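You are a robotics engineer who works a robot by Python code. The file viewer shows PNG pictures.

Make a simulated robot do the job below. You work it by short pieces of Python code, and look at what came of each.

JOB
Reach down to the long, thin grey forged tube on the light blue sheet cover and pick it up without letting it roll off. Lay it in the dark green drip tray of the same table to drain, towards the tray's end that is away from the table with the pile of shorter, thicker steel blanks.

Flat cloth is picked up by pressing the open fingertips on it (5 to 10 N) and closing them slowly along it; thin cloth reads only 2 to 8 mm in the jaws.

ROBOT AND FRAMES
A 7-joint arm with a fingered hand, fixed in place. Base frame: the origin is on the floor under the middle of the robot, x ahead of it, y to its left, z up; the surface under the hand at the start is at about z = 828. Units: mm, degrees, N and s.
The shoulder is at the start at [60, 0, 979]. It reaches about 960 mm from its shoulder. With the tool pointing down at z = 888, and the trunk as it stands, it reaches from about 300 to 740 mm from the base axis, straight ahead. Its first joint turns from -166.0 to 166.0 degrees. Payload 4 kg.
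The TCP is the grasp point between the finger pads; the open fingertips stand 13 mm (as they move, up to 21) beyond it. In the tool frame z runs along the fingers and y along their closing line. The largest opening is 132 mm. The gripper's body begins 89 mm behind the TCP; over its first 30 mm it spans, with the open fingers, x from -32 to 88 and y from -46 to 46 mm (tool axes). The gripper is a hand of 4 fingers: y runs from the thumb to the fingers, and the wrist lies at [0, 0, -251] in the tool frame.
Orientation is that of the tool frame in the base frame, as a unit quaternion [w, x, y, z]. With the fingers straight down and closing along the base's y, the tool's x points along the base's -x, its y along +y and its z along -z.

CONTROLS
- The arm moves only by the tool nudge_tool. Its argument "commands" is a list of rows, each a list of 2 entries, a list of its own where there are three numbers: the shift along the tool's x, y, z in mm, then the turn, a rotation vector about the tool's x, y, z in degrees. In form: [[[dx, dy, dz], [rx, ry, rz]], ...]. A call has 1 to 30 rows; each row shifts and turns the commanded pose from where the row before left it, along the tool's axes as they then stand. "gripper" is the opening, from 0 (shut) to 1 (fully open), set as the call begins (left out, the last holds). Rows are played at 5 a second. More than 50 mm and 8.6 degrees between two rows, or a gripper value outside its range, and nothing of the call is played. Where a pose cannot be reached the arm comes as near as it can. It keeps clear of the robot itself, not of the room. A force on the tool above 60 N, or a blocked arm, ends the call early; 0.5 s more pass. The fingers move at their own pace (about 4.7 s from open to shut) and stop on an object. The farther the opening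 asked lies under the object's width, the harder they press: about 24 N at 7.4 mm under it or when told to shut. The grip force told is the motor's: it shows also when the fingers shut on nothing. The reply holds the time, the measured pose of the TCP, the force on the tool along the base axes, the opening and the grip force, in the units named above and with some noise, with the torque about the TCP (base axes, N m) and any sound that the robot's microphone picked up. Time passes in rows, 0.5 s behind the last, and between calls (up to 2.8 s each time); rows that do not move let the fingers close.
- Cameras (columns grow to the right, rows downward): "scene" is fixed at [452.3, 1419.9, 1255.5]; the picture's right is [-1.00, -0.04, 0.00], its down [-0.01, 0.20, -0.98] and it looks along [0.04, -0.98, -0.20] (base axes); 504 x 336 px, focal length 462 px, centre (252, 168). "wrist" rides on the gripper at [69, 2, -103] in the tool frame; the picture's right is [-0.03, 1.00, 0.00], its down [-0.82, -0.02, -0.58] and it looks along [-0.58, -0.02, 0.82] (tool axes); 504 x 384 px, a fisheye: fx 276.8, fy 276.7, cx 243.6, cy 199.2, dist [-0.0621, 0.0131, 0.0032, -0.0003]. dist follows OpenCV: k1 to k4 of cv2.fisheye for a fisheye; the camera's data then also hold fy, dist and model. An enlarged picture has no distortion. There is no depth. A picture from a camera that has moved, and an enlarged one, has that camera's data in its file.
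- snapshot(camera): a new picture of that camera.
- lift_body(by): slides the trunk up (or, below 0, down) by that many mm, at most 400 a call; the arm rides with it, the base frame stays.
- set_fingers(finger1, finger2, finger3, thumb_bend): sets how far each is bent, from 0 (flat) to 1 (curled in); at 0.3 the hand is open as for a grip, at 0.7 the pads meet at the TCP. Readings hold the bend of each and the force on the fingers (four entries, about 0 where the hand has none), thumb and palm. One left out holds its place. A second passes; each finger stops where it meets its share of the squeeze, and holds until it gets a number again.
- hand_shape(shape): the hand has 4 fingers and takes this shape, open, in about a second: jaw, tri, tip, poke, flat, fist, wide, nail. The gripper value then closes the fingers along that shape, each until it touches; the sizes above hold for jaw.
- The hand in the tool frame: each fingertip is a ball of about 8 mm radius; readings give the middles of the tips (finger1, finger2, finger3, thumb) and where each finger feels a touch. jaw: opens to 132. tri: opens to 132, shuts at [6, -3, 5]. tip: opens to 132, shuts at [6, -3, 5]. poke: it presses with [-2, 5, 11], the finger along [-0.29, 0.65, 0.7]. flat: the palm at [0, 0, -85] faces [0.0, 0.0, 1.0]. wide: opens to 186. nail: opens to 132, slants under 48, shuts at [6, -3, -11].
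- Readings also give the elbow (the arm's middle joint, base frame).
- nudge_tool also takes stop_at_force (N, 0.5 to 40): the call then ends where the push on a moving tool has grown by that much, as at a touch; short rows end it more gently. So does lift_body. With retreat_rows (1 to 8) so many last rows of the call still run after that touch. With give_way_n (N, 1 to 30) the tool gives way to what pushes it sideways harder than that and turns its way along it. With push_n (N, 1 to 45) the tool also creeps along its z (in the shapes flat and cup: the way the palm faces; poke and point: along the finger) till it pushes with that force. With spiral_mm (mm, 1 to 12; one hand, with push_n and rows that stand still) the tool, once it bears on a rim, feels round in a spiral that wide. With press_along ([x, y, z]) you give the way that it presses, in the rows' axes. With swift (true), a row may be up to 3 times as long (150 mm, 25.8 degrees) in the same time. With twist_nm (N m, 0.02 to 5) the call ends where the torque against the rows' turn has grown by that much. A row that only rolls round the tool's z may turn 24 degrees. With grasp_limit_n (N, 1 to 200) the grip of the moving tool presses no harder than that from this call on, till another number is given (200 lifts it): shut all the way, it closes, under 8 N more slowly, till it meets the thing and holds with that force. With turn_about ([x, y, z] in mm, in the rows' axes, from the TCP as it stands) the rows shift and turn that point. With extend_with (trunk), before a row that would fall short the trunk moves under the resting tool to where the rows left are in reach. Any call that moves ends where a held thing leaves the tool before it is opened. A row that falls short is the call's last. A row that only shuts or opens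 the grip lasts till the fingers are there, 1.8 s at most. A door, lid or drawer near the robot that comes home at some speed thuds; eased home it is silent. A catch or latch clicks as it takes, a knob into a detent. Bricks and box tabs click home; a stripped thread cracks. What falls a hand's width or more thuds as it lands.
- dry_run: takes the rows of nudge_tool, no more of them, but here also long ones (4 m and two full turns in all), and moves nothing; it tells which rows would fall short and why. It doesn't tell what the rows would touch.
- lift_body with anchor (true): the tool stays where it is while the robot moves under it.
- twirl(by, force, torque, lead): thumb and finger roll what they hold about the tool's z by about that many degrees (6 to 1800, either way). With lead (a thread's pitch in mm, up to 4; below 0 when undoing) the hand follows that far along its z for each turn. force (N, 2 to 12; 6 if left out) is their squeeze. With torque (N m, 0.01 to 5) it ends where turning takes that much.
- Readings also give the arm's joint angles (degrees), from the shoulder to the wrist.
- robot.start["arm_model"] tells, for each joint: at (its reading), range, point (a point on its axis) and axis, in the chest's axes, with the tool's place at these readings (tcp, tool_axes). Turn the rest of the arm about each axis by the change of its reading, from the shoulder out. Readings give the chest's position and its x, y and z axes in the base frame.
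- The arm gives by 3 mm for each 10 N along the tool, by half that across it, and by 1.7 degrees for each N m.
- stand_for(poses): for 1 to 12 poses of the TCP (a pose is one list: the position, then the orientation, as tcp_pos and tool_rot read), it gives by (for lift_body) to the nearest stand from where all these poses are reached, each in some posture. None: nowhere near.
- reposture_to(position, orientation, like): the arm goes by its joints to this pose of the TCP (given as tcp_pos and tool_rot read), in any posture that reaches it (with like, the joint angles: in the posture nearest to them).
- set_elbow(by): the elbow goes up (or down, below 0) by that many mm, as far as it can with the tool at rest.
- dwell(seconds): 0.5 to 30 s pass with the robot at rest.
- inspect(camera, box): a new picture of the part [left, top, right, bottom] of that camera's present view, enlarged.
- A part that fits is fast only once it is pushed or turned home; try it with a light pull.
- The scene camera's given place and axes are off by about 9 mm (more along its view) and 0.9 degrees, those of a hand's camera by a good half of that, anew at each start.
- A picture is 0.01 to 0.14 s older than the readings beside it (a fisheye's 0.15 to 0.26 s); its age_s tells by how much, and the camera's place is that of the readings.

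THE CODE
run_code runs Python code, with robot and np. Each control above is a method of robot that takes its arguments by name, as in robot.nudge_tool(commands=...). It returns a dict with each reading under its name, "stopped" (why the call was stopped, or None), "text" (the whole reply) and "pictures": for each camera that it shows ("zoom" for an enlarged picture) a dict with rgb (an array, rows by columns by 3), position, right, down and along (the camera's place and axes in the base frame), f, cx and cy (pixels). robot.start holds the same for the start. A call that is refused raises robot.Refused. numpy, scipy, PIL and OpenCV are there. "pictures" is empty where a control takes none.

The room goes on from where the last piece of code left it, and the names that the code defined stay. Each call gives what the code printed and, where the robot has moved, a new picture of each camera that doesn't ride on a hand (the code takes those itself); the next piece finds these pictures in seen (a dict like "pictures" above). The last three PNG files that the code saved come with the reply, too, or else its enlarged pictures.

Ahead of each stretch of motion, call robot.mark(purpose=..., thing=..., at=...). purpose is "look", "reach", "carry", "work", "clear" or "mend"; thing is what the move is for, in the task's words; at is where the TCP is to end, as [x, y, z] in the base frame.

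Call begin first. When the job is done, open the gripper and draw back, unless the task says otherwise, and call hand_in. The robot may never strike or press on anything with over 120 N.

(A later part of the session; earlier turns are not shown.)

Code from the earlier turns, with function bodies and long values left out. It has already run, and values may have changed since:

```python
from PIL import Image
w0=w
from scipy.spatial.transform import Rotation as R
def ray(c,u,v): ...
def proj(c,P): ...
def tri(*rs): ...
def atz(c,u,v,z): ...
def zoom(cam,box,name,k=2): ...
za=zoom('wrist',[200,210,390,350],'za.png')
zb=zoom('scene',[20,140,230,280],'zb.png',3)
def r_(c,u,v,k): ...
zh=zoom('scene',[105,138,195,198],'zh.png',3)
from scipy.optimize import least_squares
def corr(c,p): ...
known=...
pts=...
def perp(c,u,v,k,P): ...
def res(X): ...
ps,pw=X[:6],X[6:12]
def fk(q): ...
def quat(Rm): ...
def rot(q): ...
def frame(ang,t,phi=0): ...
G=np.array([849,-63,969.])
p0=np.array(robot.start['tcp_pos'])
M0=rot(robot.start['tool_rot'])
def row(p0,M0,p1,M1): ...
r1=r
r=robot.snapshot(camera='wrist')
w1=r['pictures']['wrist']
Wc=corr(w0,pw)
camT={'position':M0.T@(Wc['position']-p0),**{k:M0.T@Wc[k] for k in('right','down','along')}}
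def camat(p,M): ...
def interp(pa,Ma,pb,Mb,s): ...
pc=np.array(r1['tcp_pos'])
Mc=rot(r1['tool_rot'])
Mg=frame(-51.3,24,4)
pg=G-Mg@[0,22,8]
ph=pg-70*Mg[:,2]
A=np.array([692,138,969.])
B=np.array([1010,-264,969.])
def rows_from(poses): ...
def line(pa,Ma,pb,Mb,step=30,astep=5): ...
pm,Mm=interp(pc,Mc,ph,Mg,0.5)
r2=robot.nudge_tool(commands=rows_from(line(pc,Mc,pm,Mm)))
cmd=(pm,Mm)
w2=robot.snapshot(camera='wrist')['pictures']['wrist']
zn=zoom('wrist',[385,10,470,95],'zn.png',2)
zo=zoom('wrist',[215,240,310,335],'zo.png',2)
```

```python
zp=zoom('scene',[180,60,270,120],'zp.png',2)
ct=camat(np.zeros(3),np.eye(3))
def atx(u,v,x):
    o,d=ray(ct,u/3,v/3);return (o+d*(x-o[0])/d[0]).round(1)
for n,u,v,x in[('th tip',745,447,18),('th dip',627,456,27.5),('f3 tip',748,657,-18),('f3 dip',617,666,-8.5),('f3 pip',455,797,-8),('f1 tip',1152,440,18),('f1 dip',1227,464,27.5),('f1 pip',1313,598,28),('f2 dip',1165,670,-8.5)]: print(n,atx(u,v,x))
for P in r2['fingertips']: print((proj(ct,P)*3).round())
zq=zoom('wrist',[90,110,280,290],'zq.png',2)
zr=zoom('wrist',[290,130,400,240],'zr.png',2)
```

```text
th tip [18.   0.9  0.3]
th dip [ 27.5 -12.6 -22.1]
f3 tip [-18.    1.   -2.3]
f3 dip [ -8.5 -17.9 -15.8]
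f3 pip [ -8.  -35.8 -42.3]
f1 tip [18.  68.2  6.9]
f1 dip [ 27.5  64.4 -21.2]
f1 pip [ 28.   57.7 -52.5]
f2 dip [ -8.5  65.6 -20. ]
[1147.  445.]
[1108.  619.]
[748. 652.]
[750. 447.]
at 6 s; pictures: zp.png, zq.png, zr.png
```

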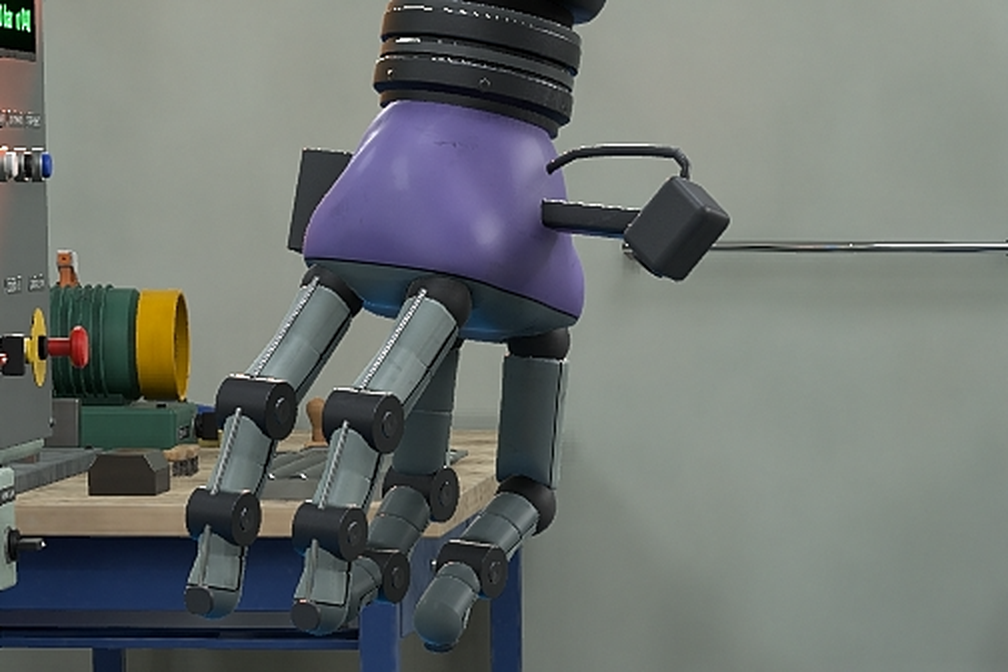

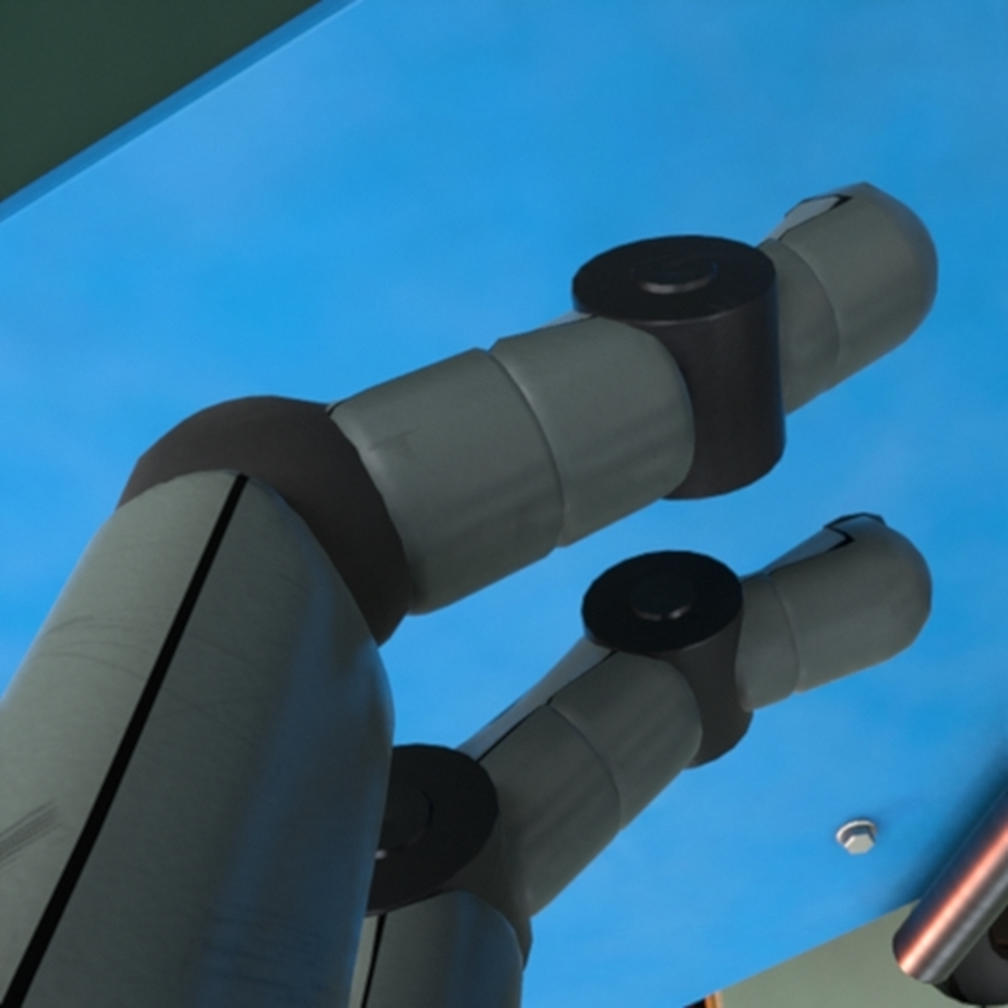

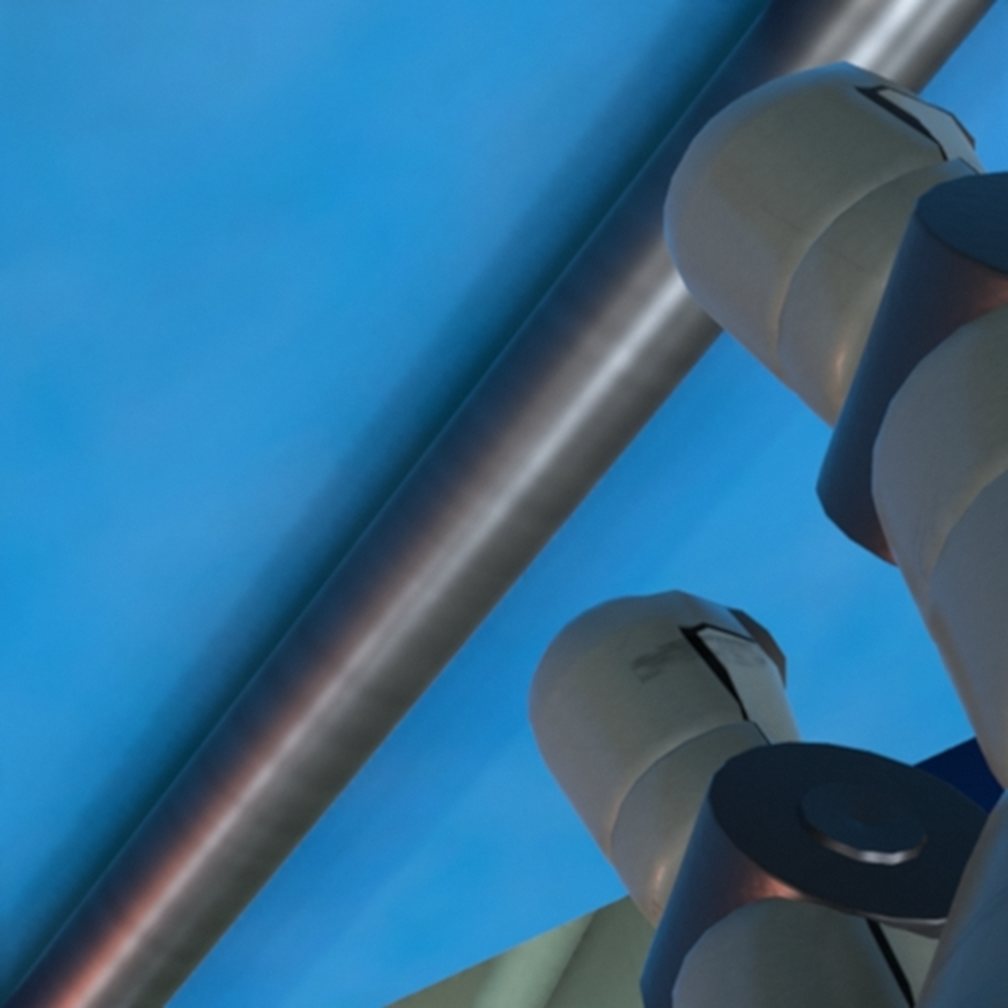

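```python
def corrw(c,p):
    B=np.c_[c['right'],c['down'],c['along']];return corr(c,np.r_[B@p[:3],B@p[3:6]])
p2=np.array(r2['tcp_pos']);M2=rot(r2['tool_rot'])
ft=[p2+M2@np.array(f) for f in r2['fingertips']]
known2=known+[('s',zp,316,606,2,ft[0],1.5),('s',zp,212,590,2,ft[1],1.5),('s',zp,440,623,2,ft[3],1.5)]
pts2=dict(pts)
pts2['boltA']=pts['boltA']+[('w',zn,944,427,2)]
pts2['boltB']=pts['boltB']+[('w',zo,357,314,2)]
pts2['boltC']=[('s',zb,314,471,3),('w',w2,1487,388,3)]
pts2['A']=[('s',zh,1283,731,3),('w',zn,308.5,819.5,2)]
pts2['B']=[('s',zh,184,313,3),('w',za,131,583,2),('w',zo,476,535,2)]
def bundle(known,pts,fish):
    names=list(pts)
    X0=np.concatenate([np.zeros(12)]+[tri(*[r_(c,u,v,k) for _,c,u,v,k in pts[n]])[0] for n in names])
    def res(X):
        cf=lambda t,c: corr(c,X[:6]) if t=='s' else corrw(c,X[6:12])
        r=[X[:3]/[6,10,6],X[3:6]/0.6,X[6:9]/3.5,X[9:12]/0.35]
        for t,c,u,v,k,P,sg in known: r.append(perp(cf(t,c),u,v,k,P)/sg)
        Q={n:X[12+3*i:15+3*i] for i,n in enumerate(names)}
        for n in names:
            for t,c,u,v,k in pts[n]: r.append(perp(cf(t,c),u,v,k,Q[n])/(2 if c.get('model')=='fisheye' else 0.8))
        r.append([(Q['sl'][2]-828)/2,(Q['c1'][2]-Q['c3'][2])/1,(Q['boltA'][2]-Q['boltB'][2])/1,(Q['boltC'][2]-Q['boltB'][2])/1,(Q['b1'][2]-Q['b2'][2])/1,(Q['A'][2]-Q['B'][2])/1])
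        return np.concatenate(r)
    sol=least_squares(res,X0);X=sol.x;print(sol.cost,X[:12].round(2))
    Q={n:X[12+3*i:15+3*i] for i,n in enumerate(names)}
    for n in names:print(n,Q[n].round(1))
    return X[:6],X[6:12],Q
ps,pw,Q=bundle(known2,pts2,None)
A,B=Q['A'],Q['B'];G=(A+B)/2;ang=np.degrees(np.arctan2(*(B-A)[1::-1]));print(G,np.linalg.norm(B-A),ang)
def distline(o,d,A,B):
    n=np.cross(d,B-A);n/=np.linalg.norm(n);return (o-A)@n
for c,u,v in[(zo,480,420),(zo,797,0),(zo,611,482),(zo,1003,0),(zr,720,333),(zr,165,1005),(zr,765,10),(zr,993,0)]: print(round(distline(*r_(corrw(c,pw),u,v,2),A,B),1))
```

```text
24.21984544005798 [  2.02 -13.35   9.53  -0.08   0.1   -0.79  -0.53   4.23  -0.62   0.35
  -0.31  -0.44]
boltA [682.4 363.9 962. ]
boltB [ 930.2 -253.5  962.6]
c1 [604.9 410.9 955.7]
c3 [ 990.8 -475.8  955.7]
nut [ 458.6 -135.1  839. ]
b1 [530.6 -90.7 837.5]
b2 [419.9   1.4 837.5]
sl [ 563.7 -521.8  828.6]
boltC [931.  363.8 962.6]
A [692.3 131.8 970.1]
B [1007.9 -265.2  970.6]
[850.12671193 -66.72134004 970.3547203 ] 507.19415066706944 -51.515153282146734
12.9
13.6
-14.4
-13.3
-13.3
-13.5
13.2
-12.9
at 6 s; pictures: none, as the robot has not moved
```

```python
Mg=frame(ang,25,3)
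gt=np.array([0,24.5,5.0])
pg=G-Mg@gt;ph=pg-40*Mg[:,2]
print(pg,np.linalg.norm(pg-251*Mg[:,2]-[60,0,1140]),[(pg+Mg@np.array(f)).round(1) for f in r2['fingertips']])
rows=rows_from(line(*cmd,ph,Mg,28,5))
d=robot.dry_run(commands=rows+[row(ph,Mg,pg-[0,0,3],Mg)]);print(d['text'])
if 'every row is in reach' in d['text']:
    robot.mark(purpose='reach',thing='long thin grey forged tube',at=[float(x) for x in pg.round()])
    r3=robot.nudge_tool(commands=rows);print(r3['text']);cmd=(ph,Mg);print(ph,quat(Mg))
    w3=robot.snapshot(camera='wrist')['pictures']['wrist']
    Image.fromarray(w3['rgb']).resize((1512,1152),Image.LANCZOS).save('w3.png')
    zs=zoom('scene',[100,110,205,190],'zs.png',3)
    zt=zoom('wrist',[200,100,400,350],'zt.png',2)
```

```text
[830.93095324 -81.64775019 964.52590151] 695.483146097563 [array([870. , -28.7, 986.6]), array([890.9, -56.4, 989. ]), array([842.3, -95.7, 966.5]), array([821.3, -66.2, 964.2])]
every row is in reach
fingertips at the last pose, as now bent (base frame): [[869.0, -29.0, 984.0], [891.0, -57.0, 986.0], [842.0, -96.0, 963.0], [820.0, -67.0, 961.0]]
time: 8.7
tcp_pos: [813.6, -89.8, 999.3]
tool_rot: [0.116, 0.428, 0.877, 0.184]
force: [0.0, -0.2, 0.2]
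torque: [0.02, 0.02, -0.02]
width: 51.7
gripper_force: 0.1
shape: fingers
bend: [0.34, 0.34, 0.75, 0.75]
finger forces: [0.0, 0.0, 0.0, 0.0, 0.0, 0.0]
fingertips: [[17.5, 66.9, 5.9], [-17.3, 67.2, 5.2], [-18.1, 1.0, -0.8], [18.1, 1.7, 0.2]]
joint angles: [13.5, 64.3, 3.4, 38.7, 16.5, 59.5, -56.7]
elbow: [401.4, -80.7, 1267.1]
joints allow a turn about the tool's z of: [240.0, -130.0]
trunk travel left (down, up): [-584.0, 6.0]
chest position: [0.4, 0.2, 1140.1]
chest axes: [[1.0, 0.0, -0.0003], [0.0, 1.0, 0.0], [0.0003, 0.0, 1.0]]
[ 816.41376273  -90.51458936 1000.72853046] [np.float64(0.11704189244732562), np.float64(0.42922085078801714), np.float64(0.8765285637703082), np.float64(0.18376162155335937)]
at 9 s; pictures: scene, w3.png, zs.png, zt.png
```

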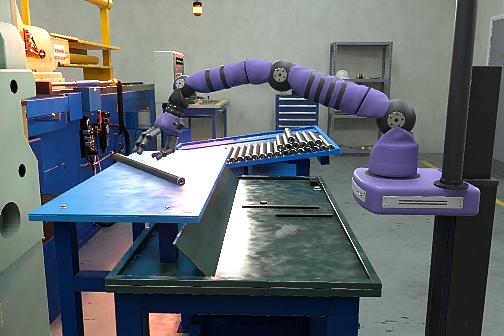

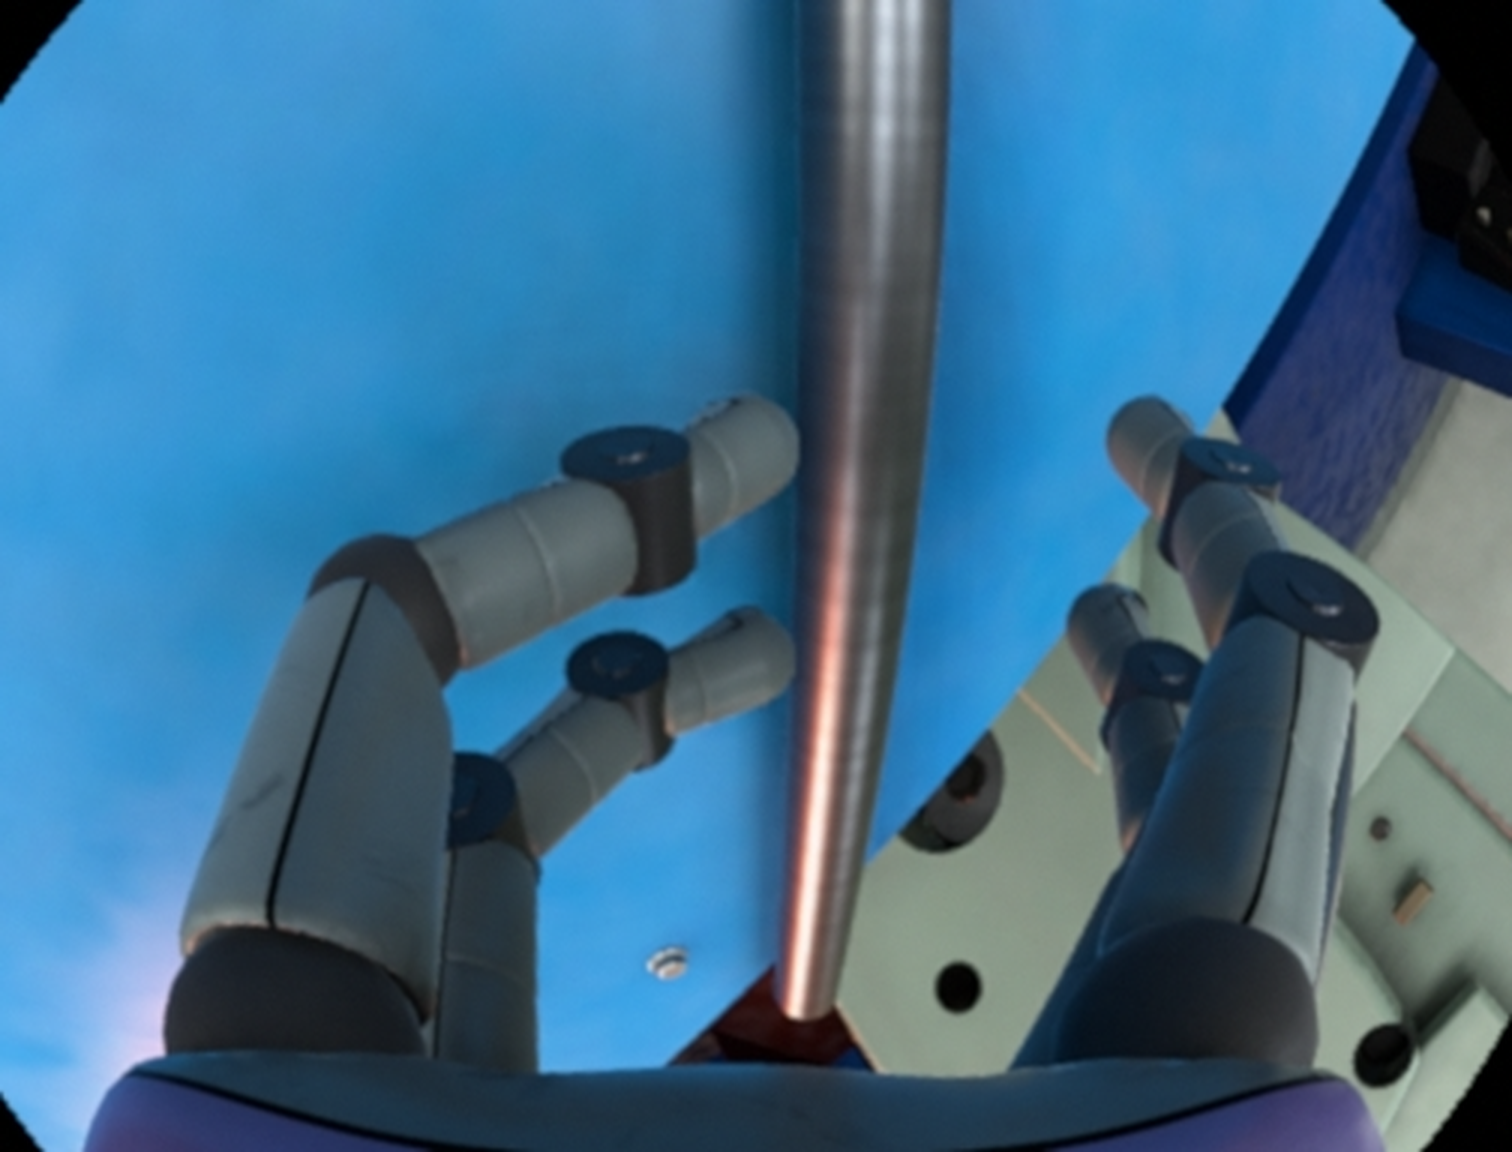

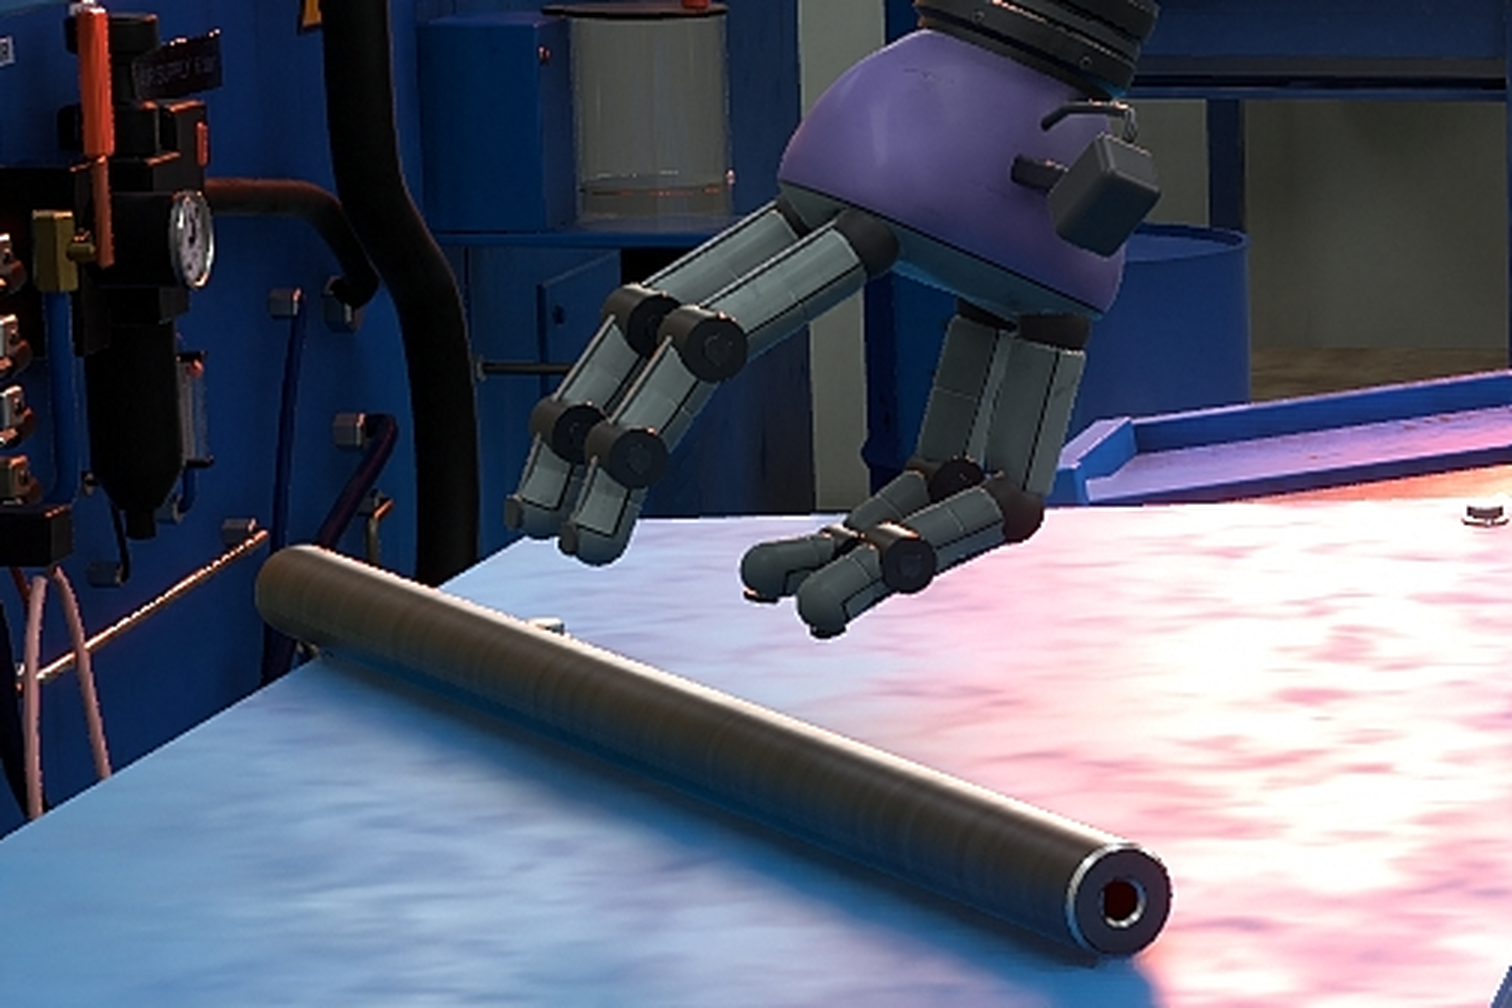

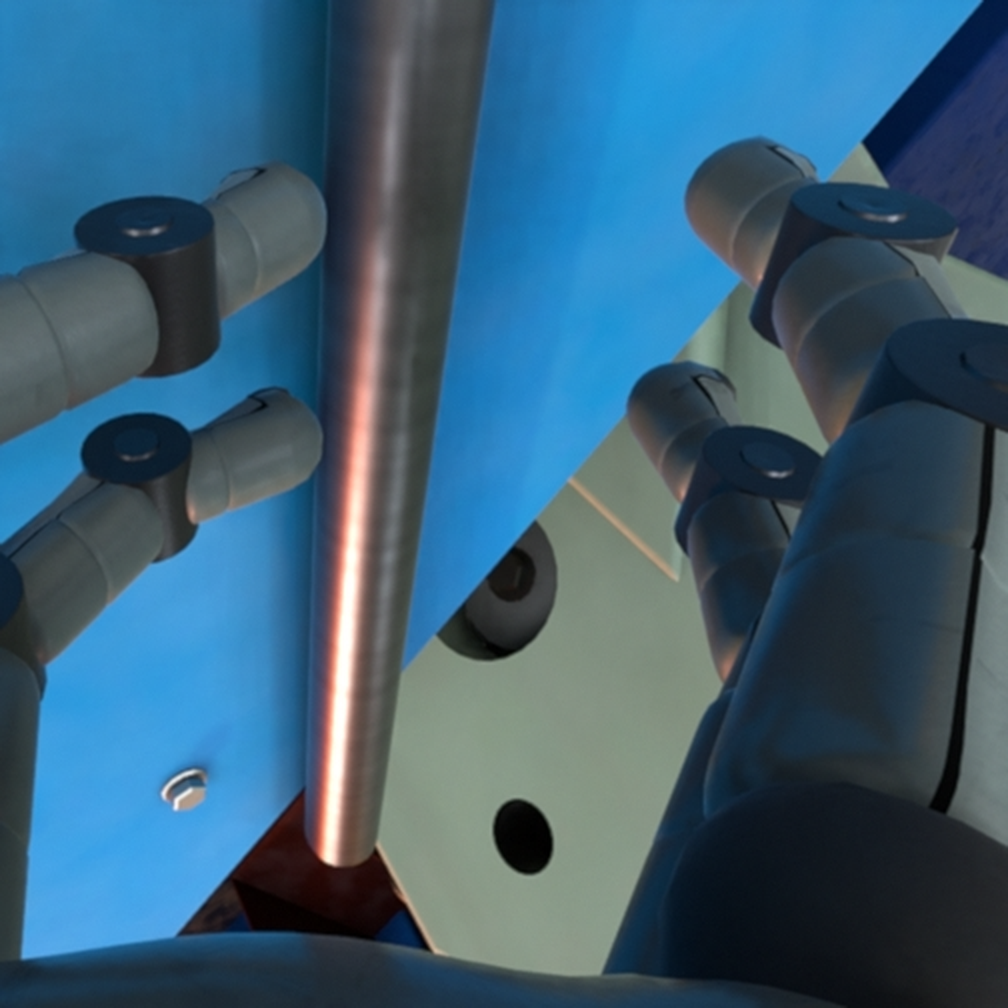

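```python
p3=np.array(r3['tcp_pos']);M3=rot(r3['tool_rot'])
for c,u,v in[(zt,328,10),(zt,493,10),(zt,320,330),(zt,447,330),(zt,312,600),(zt,411,600),(zt,305,830),(zt,378,835)]: print(round(distline(*r_(corrw(c,pw),u,v,2),A,B),1),end=' ')
print();print(proj(corrw(zt,pw),B)*2,proj(corrw(zt,pw),Q['boltB'])*2)
for f in r3['fingertips']: print((proj(corr(zs,ps),p3+M3@np.array(f))*3).round())
print('G in tool',M3.T@(G-p3), M3.T@(B-A)/507)
for (p,M,c) in[(p0,M0,w0),(p2,M2,w2),(p3,M3,w3),(p3,M3,zt)]: print(M.T@(c['position']-p))
```

```text
15.6 -11.1 15.3 -10.9 15.3 -11.3 15.4 -11.5 
[346.60375511 830.89948057] [193.71644179 796.51508808]
[603. 547.]
[550. 520.]
[777. 581.]
[831. 610.]
G in tool [-2.5077957  26.70799065 44.55388471] [-0.99919384 -0.00160444  0.04873529]
[  69.99265981    1.5        -103.74019266]
[  68.5811854     2.57687507 -103.95850482]
[  68.21053345    1.93949841 -104.39971969]
[  68.21053345    1.93949841 -104.39971969]
at 9 s; pictures: none, as the robot has not moved
```

```python
robot.mark(purpose='reach',thing='long thin grey forged tube',at=[830,-83,965])
rows=[[[-0.4,-0.2,6.4],[0,0,0]]]*5+[[[0,0,2.5],[0,0,0]]]+[[[0,0,1.3],[0,0,0]]]*7
r4=robot.nudge_tool(commands=rows,stop_at_force=2.0);print(r4['text'])
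def look(box=[100,120,205,190]):
    global wl,zs
    wl=robot.snapshot(camera='wrist')['pictures']['wrist']
    Image.fromarray(wl['rgb']).resize((1512,1152),Image.LANCZOS).save('w.png')
    zs=zoom('scene',box,'zs.png',3)
look()
p4=np.array(r4['tcp_pos']);M4=rot(r4['tool_rot']);print([(p4+M4@np.array(f)).round(1) for f in r4['fingertips']],M4.T@(G-p4))
```

```text
time: 12.1
tcp_pos: [833.2, -82.3, 966.3]
tool_rot: [0.118, 0.428, 0.877, 0.186]
force: [1.0, 1.6, 6.3]
torque: [0.13, 0.06, -0.06]
width: 52.3
gripper_force: 2.5
shape: fingers
bend: [0.34, 0.34, 0.75, 0.72]
finger forces: [0.1, 0.0, 0.1, 0.0, 5.9, 0.0]
fingertips: [[17.5, 66.9, 5.9], [-17.3, 67.2, 5.2], [-18.1, 1.0, -0.8], [17.9, -0.6, 1.2]]
touch: [-, -, -, [22.9, -0.1, 10.8]]
joint angles: [12.4, 71.9, 3.3, 28.9, 16.2, 61.3, -55.3]
elbow: [414.4, -76.3, 1220.3]
joints allow a turn about the tool's z of: [230.0, -120.0]
trunk travel left (down, up): [-584.0, 6.0]
chest position: [0.1, 0.3, 1140.2]
chest axes: [[1.0, 0.0, 0.0], [0.0, 1.0, -0.0001], [0.0, 0.0001, 1.0]]
stopped in row 13: the force on the tool changed by as much as was asked; the commanded pose now lies on the row's line, as far along as the tool got
[array([872. , -29.3, 988.7]), array([893. , -56.9, 991.1]), array([844.6, -96.3, 968.3]), array([822.4, -68.2, 964.1])] [ 1.91566365 22.48392492  6.03757671]
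at 12 s; pictures: scene, w.png, zs.png
```

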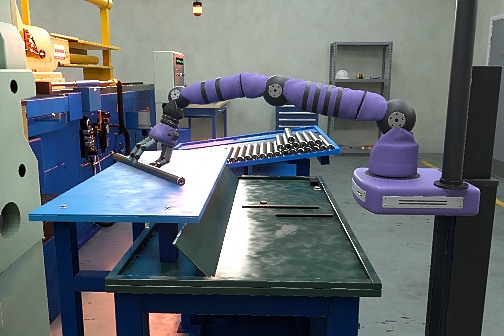

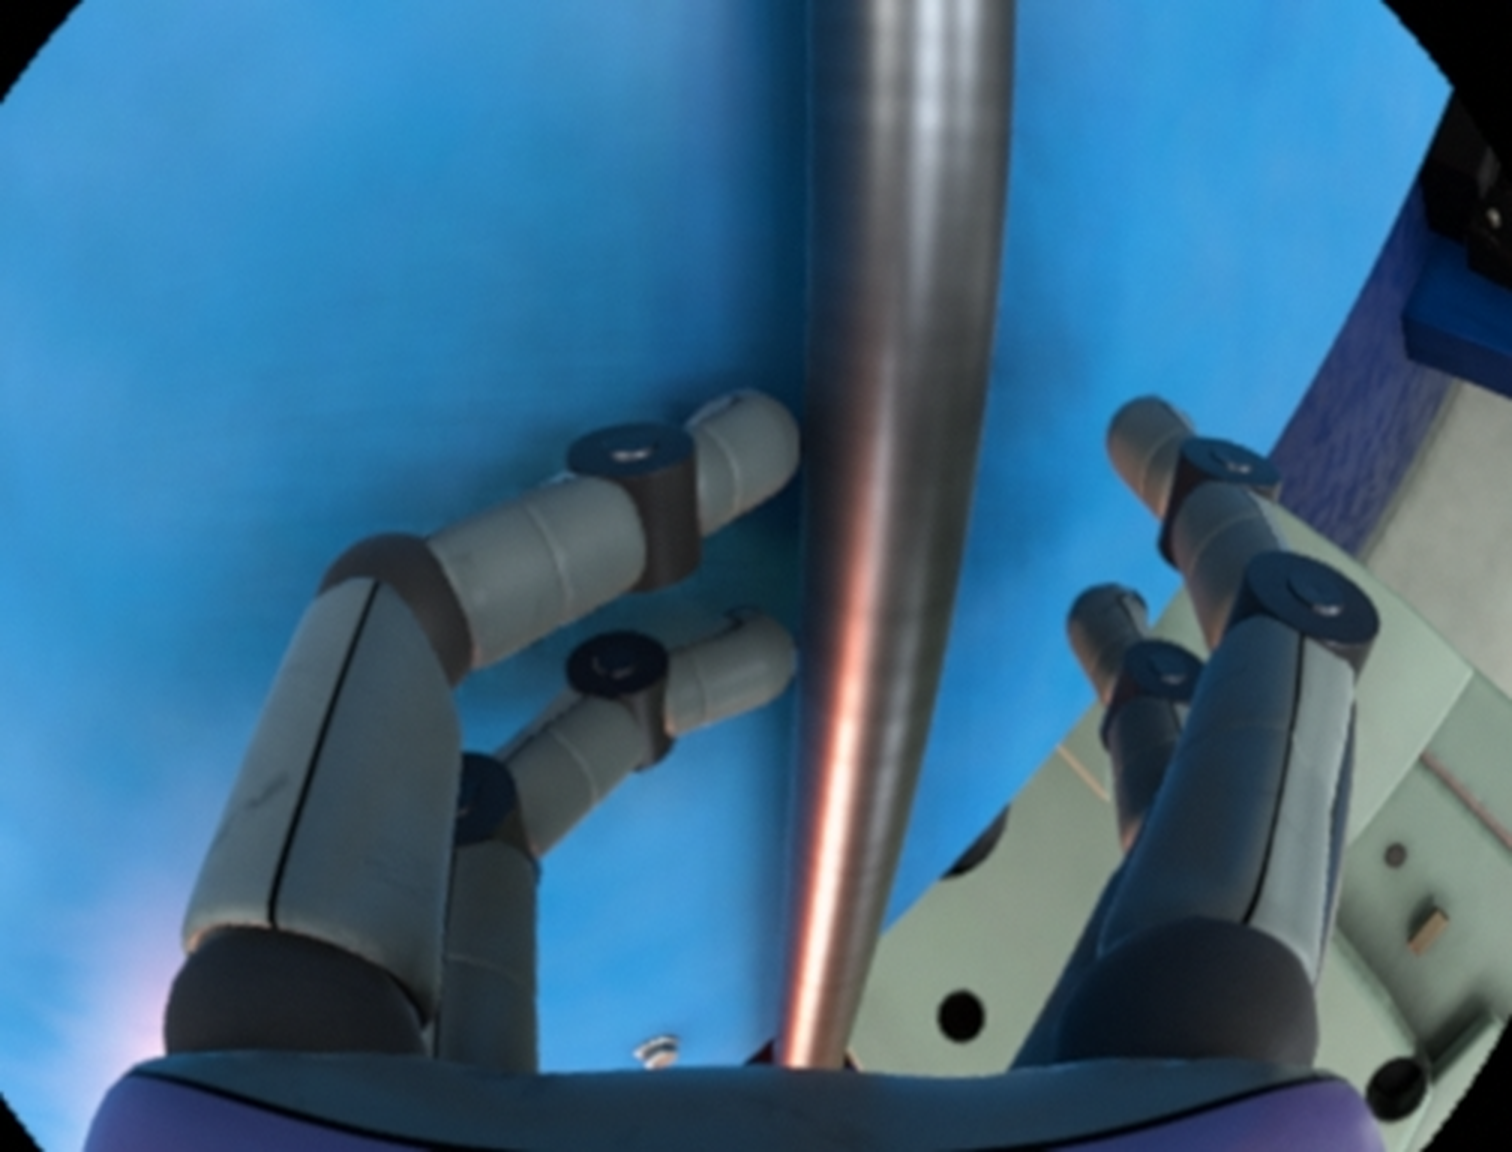

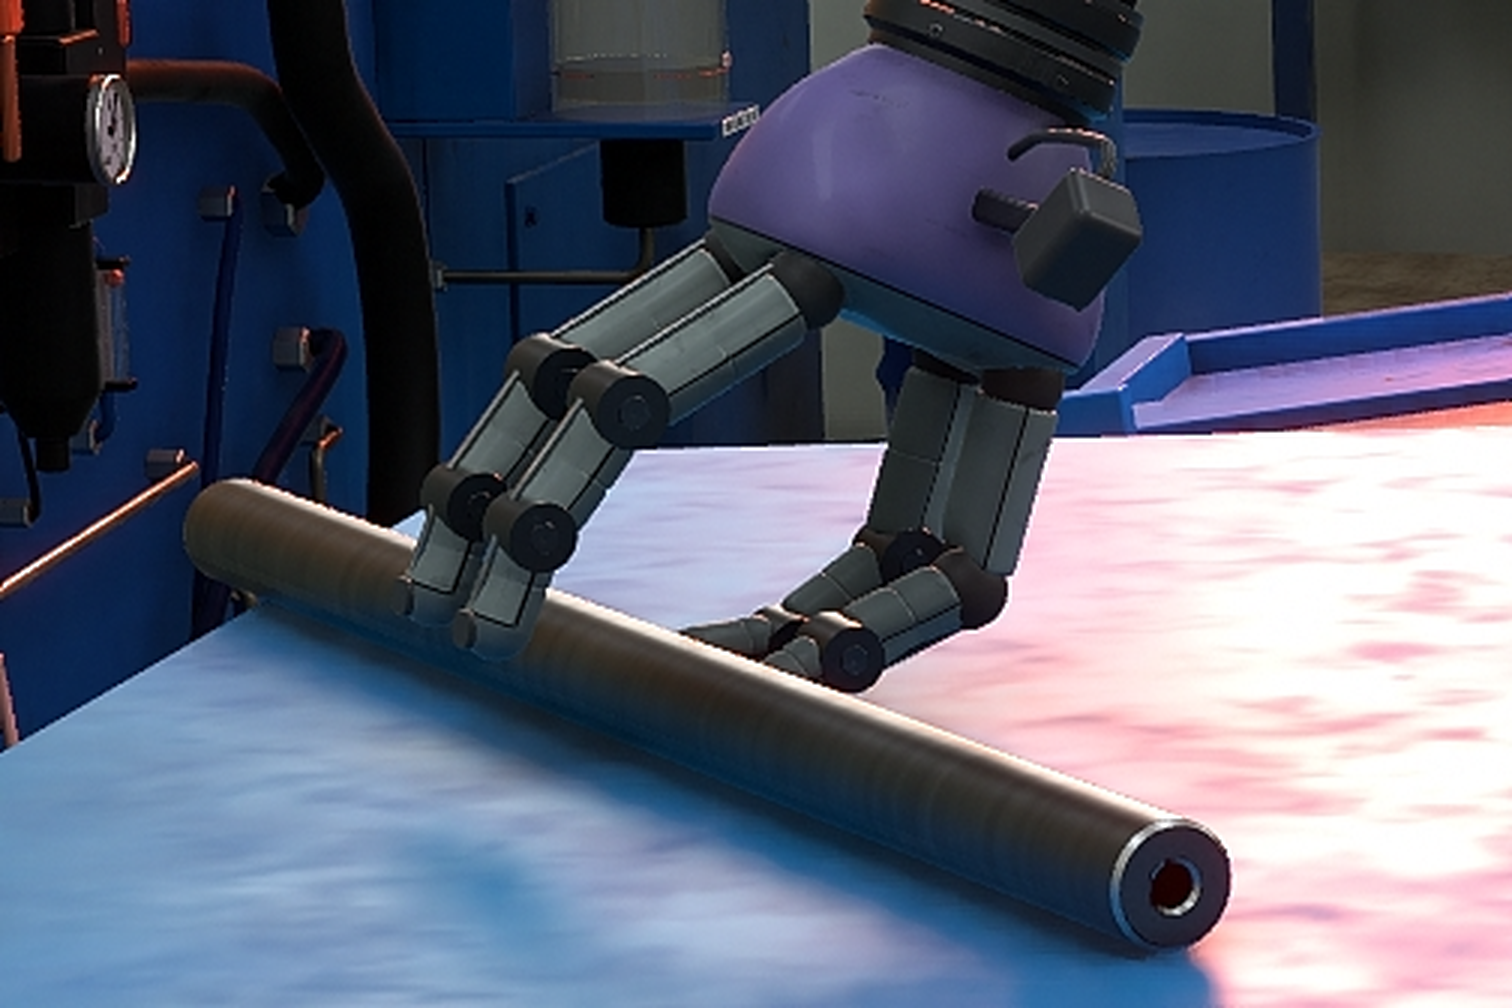

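```python
robot.mark(purpose='reach',thing='long thin grey forged tube',at=[833,-82,966])
r5=robot.set_fingers(finger1=0.65,finger2=0.65);print(r5['text'])
look()
```

```text
time: 13.4
tcp_pos: [834.0, -81.8, 966.9]
tool_rot: [0.12, 0.428, 0.876, 0.188]
force: [3.6, 2.5, 7.4]
mean force: [2.11, 1.43, 4.45]
torque: [0.12, -0.02, 0.0]
width: 24.3
gripper_force: 10.2
shape: fingers
bend: [0.52, 0.52, 0.74, 0.72]
finger forces: [5.5, 5.6, 1.9, 0.0, 7.9, 0.1]
fingertips: [[18.4, 36.1, 7.3], [-18.0, 36.7, 7.1], [-18.0, -2.3, -0.3], [17.8, -1.6, 2.1]]
touch: [[17.8, 31.5, 6.7], [-18.3, 30.2, 8.0], [-18.2, 4.4, 2.9], [21.3, 0.0, 8.5]]
joint angles: [12.3, 71.8, 3.3, 29.0, 16.3, 60.9, -55.4]
elbow: [414.2, -75.7, 1216.9]
trunk travel left (down, up): [-584.0, 6.0]
chest position: [0.2, 0.5, 1140.2]
chest axes: [[1.0, 0.0, 0.0], [0.0, 1.0, -0.0003], [0.0, 0.0003, 1.0]]
at 13 s; pictures: scene, w.png, zs.png
```

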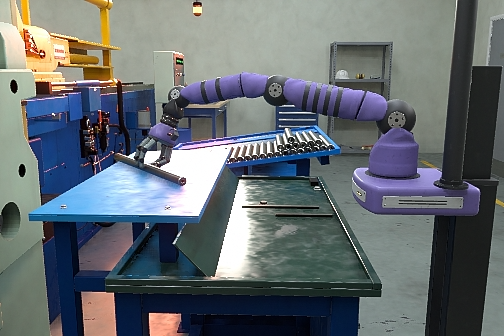

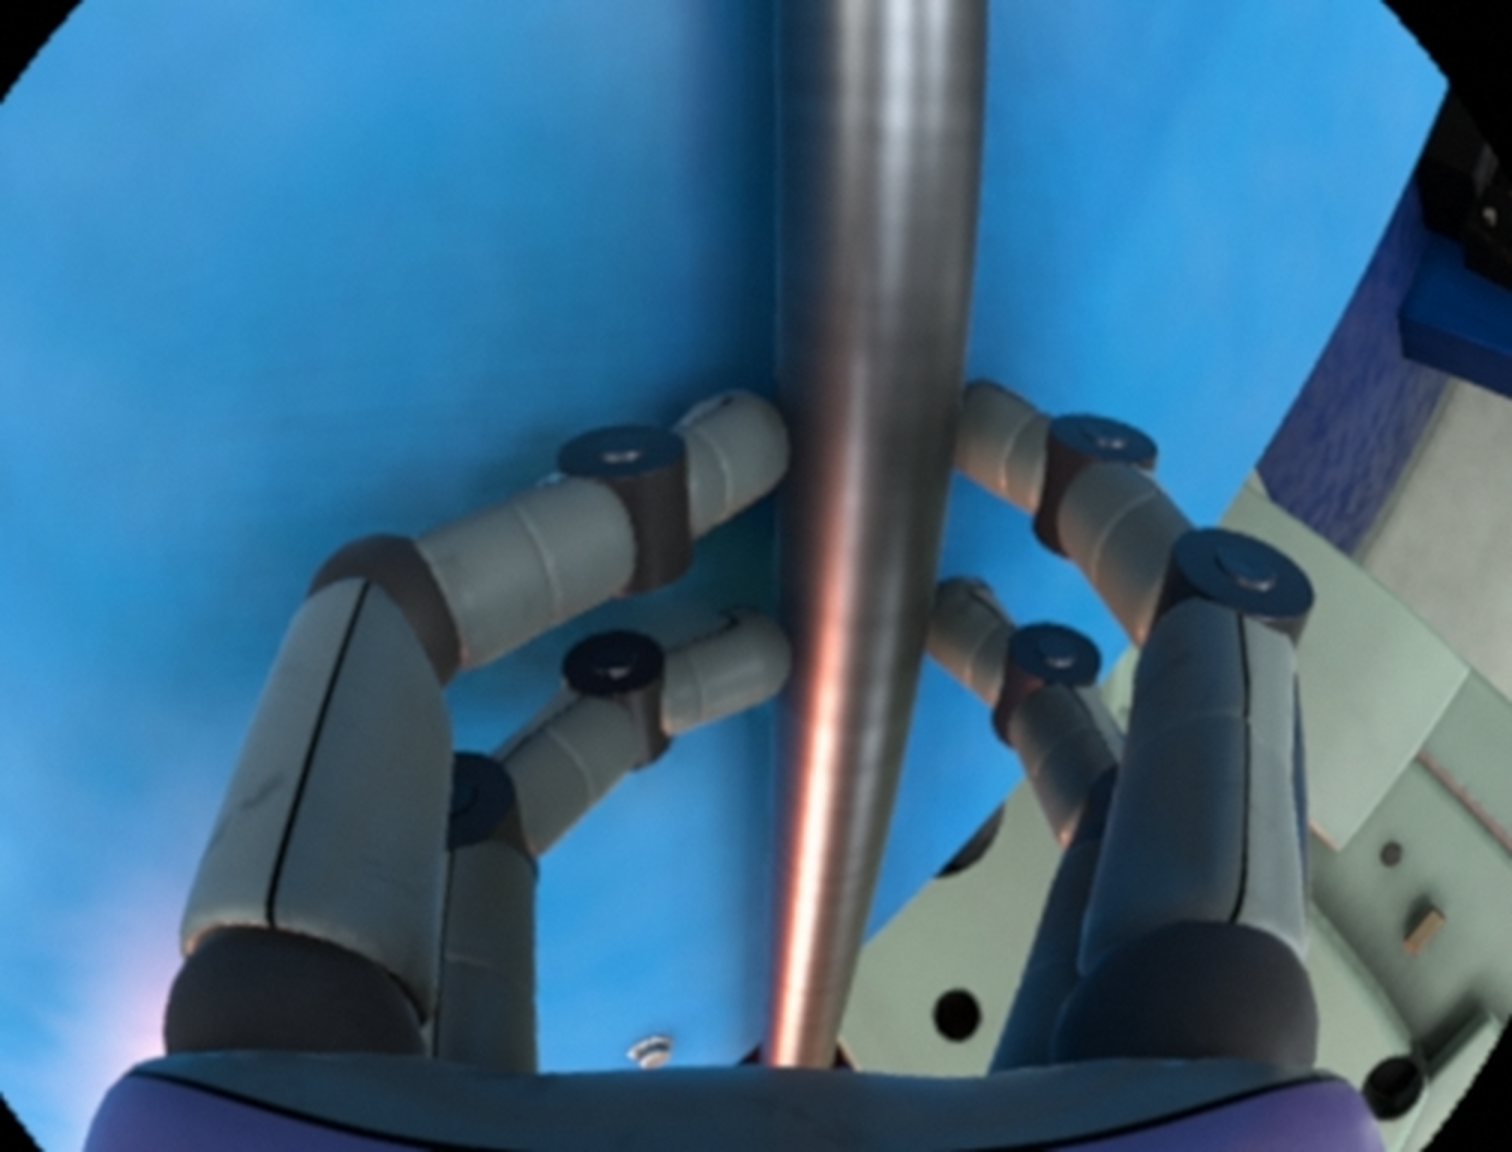

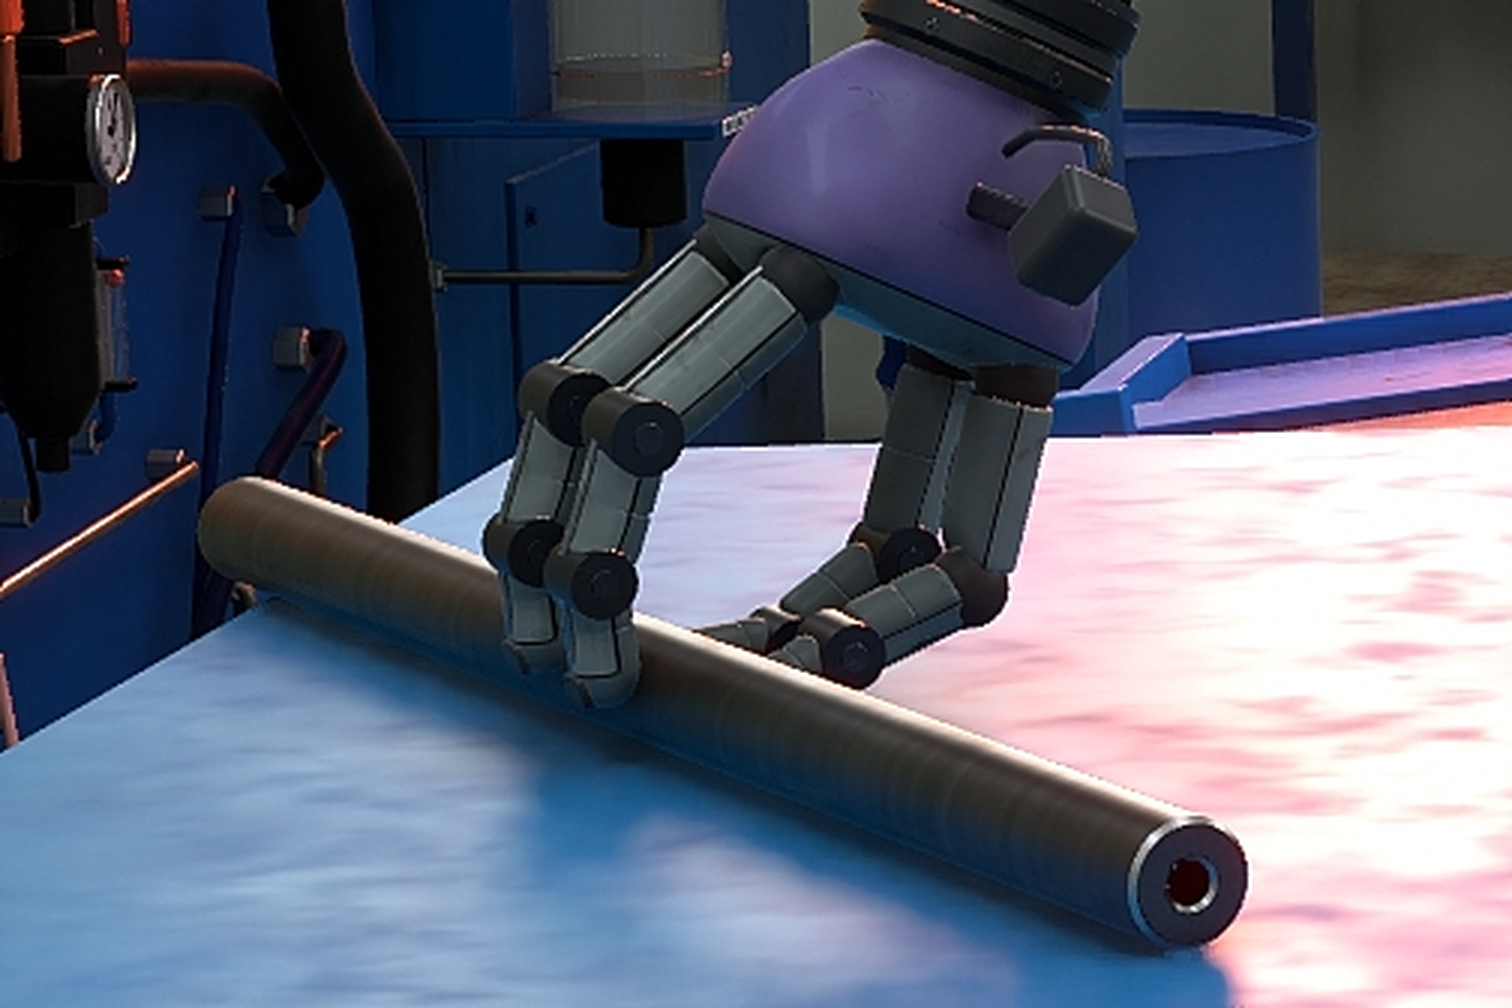

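```python
r6=robot.set_fingers(finger3=0.92,thumb_bend=0.92);print(r6['text'])
look()
```

```text
time: 14.4
tcp_pos: [832.7, -83.5, 965.5]
tool_rot: [0.12, 0.426, 0.877, 0.186]
force: [2.5, 0.7, 3.1]
mean force: [2.89, 1.56, 4.73]
torque: [0.04, -0.09, 0.09]
width: 22.7
gripper_force: 16.5
shape: fingers
bend: [0.5, 0.5, 0.76, 0.76]
finger forces: [9.1, 9.3, 4.6, 0.0, 10.1, 0.0]
fingertips: [[17.2, 39.9, 7.3], [-17.5, 40.2, 7.7], [-17.2, 3.2, -2.7], [18.3, 3.2, -1.1]]
touch: [[18.1, 34.5, 7.0], [-18.1, 34.7, 7.4], [-18.2, 7.7, 1.6], [18.3, 7.8, 0.1]]
joint angles: [12.4, 71.6, 3.3, 29.8, 16.1, 60.6, -55.7]
elbow: [413.5, -73.3, 1220.6]
trunk travel left (down, up): [-584.0, 6.0]
chest position: [0.3, 0.3, 1140.1]
chest axes: [[1.0, 0.0, -0.0002], [0.0, 1.0, -0.0001], [0.0002, 0.0001, 1.0]]
at 14 s; pictures: scene, w.png, zs.png
```

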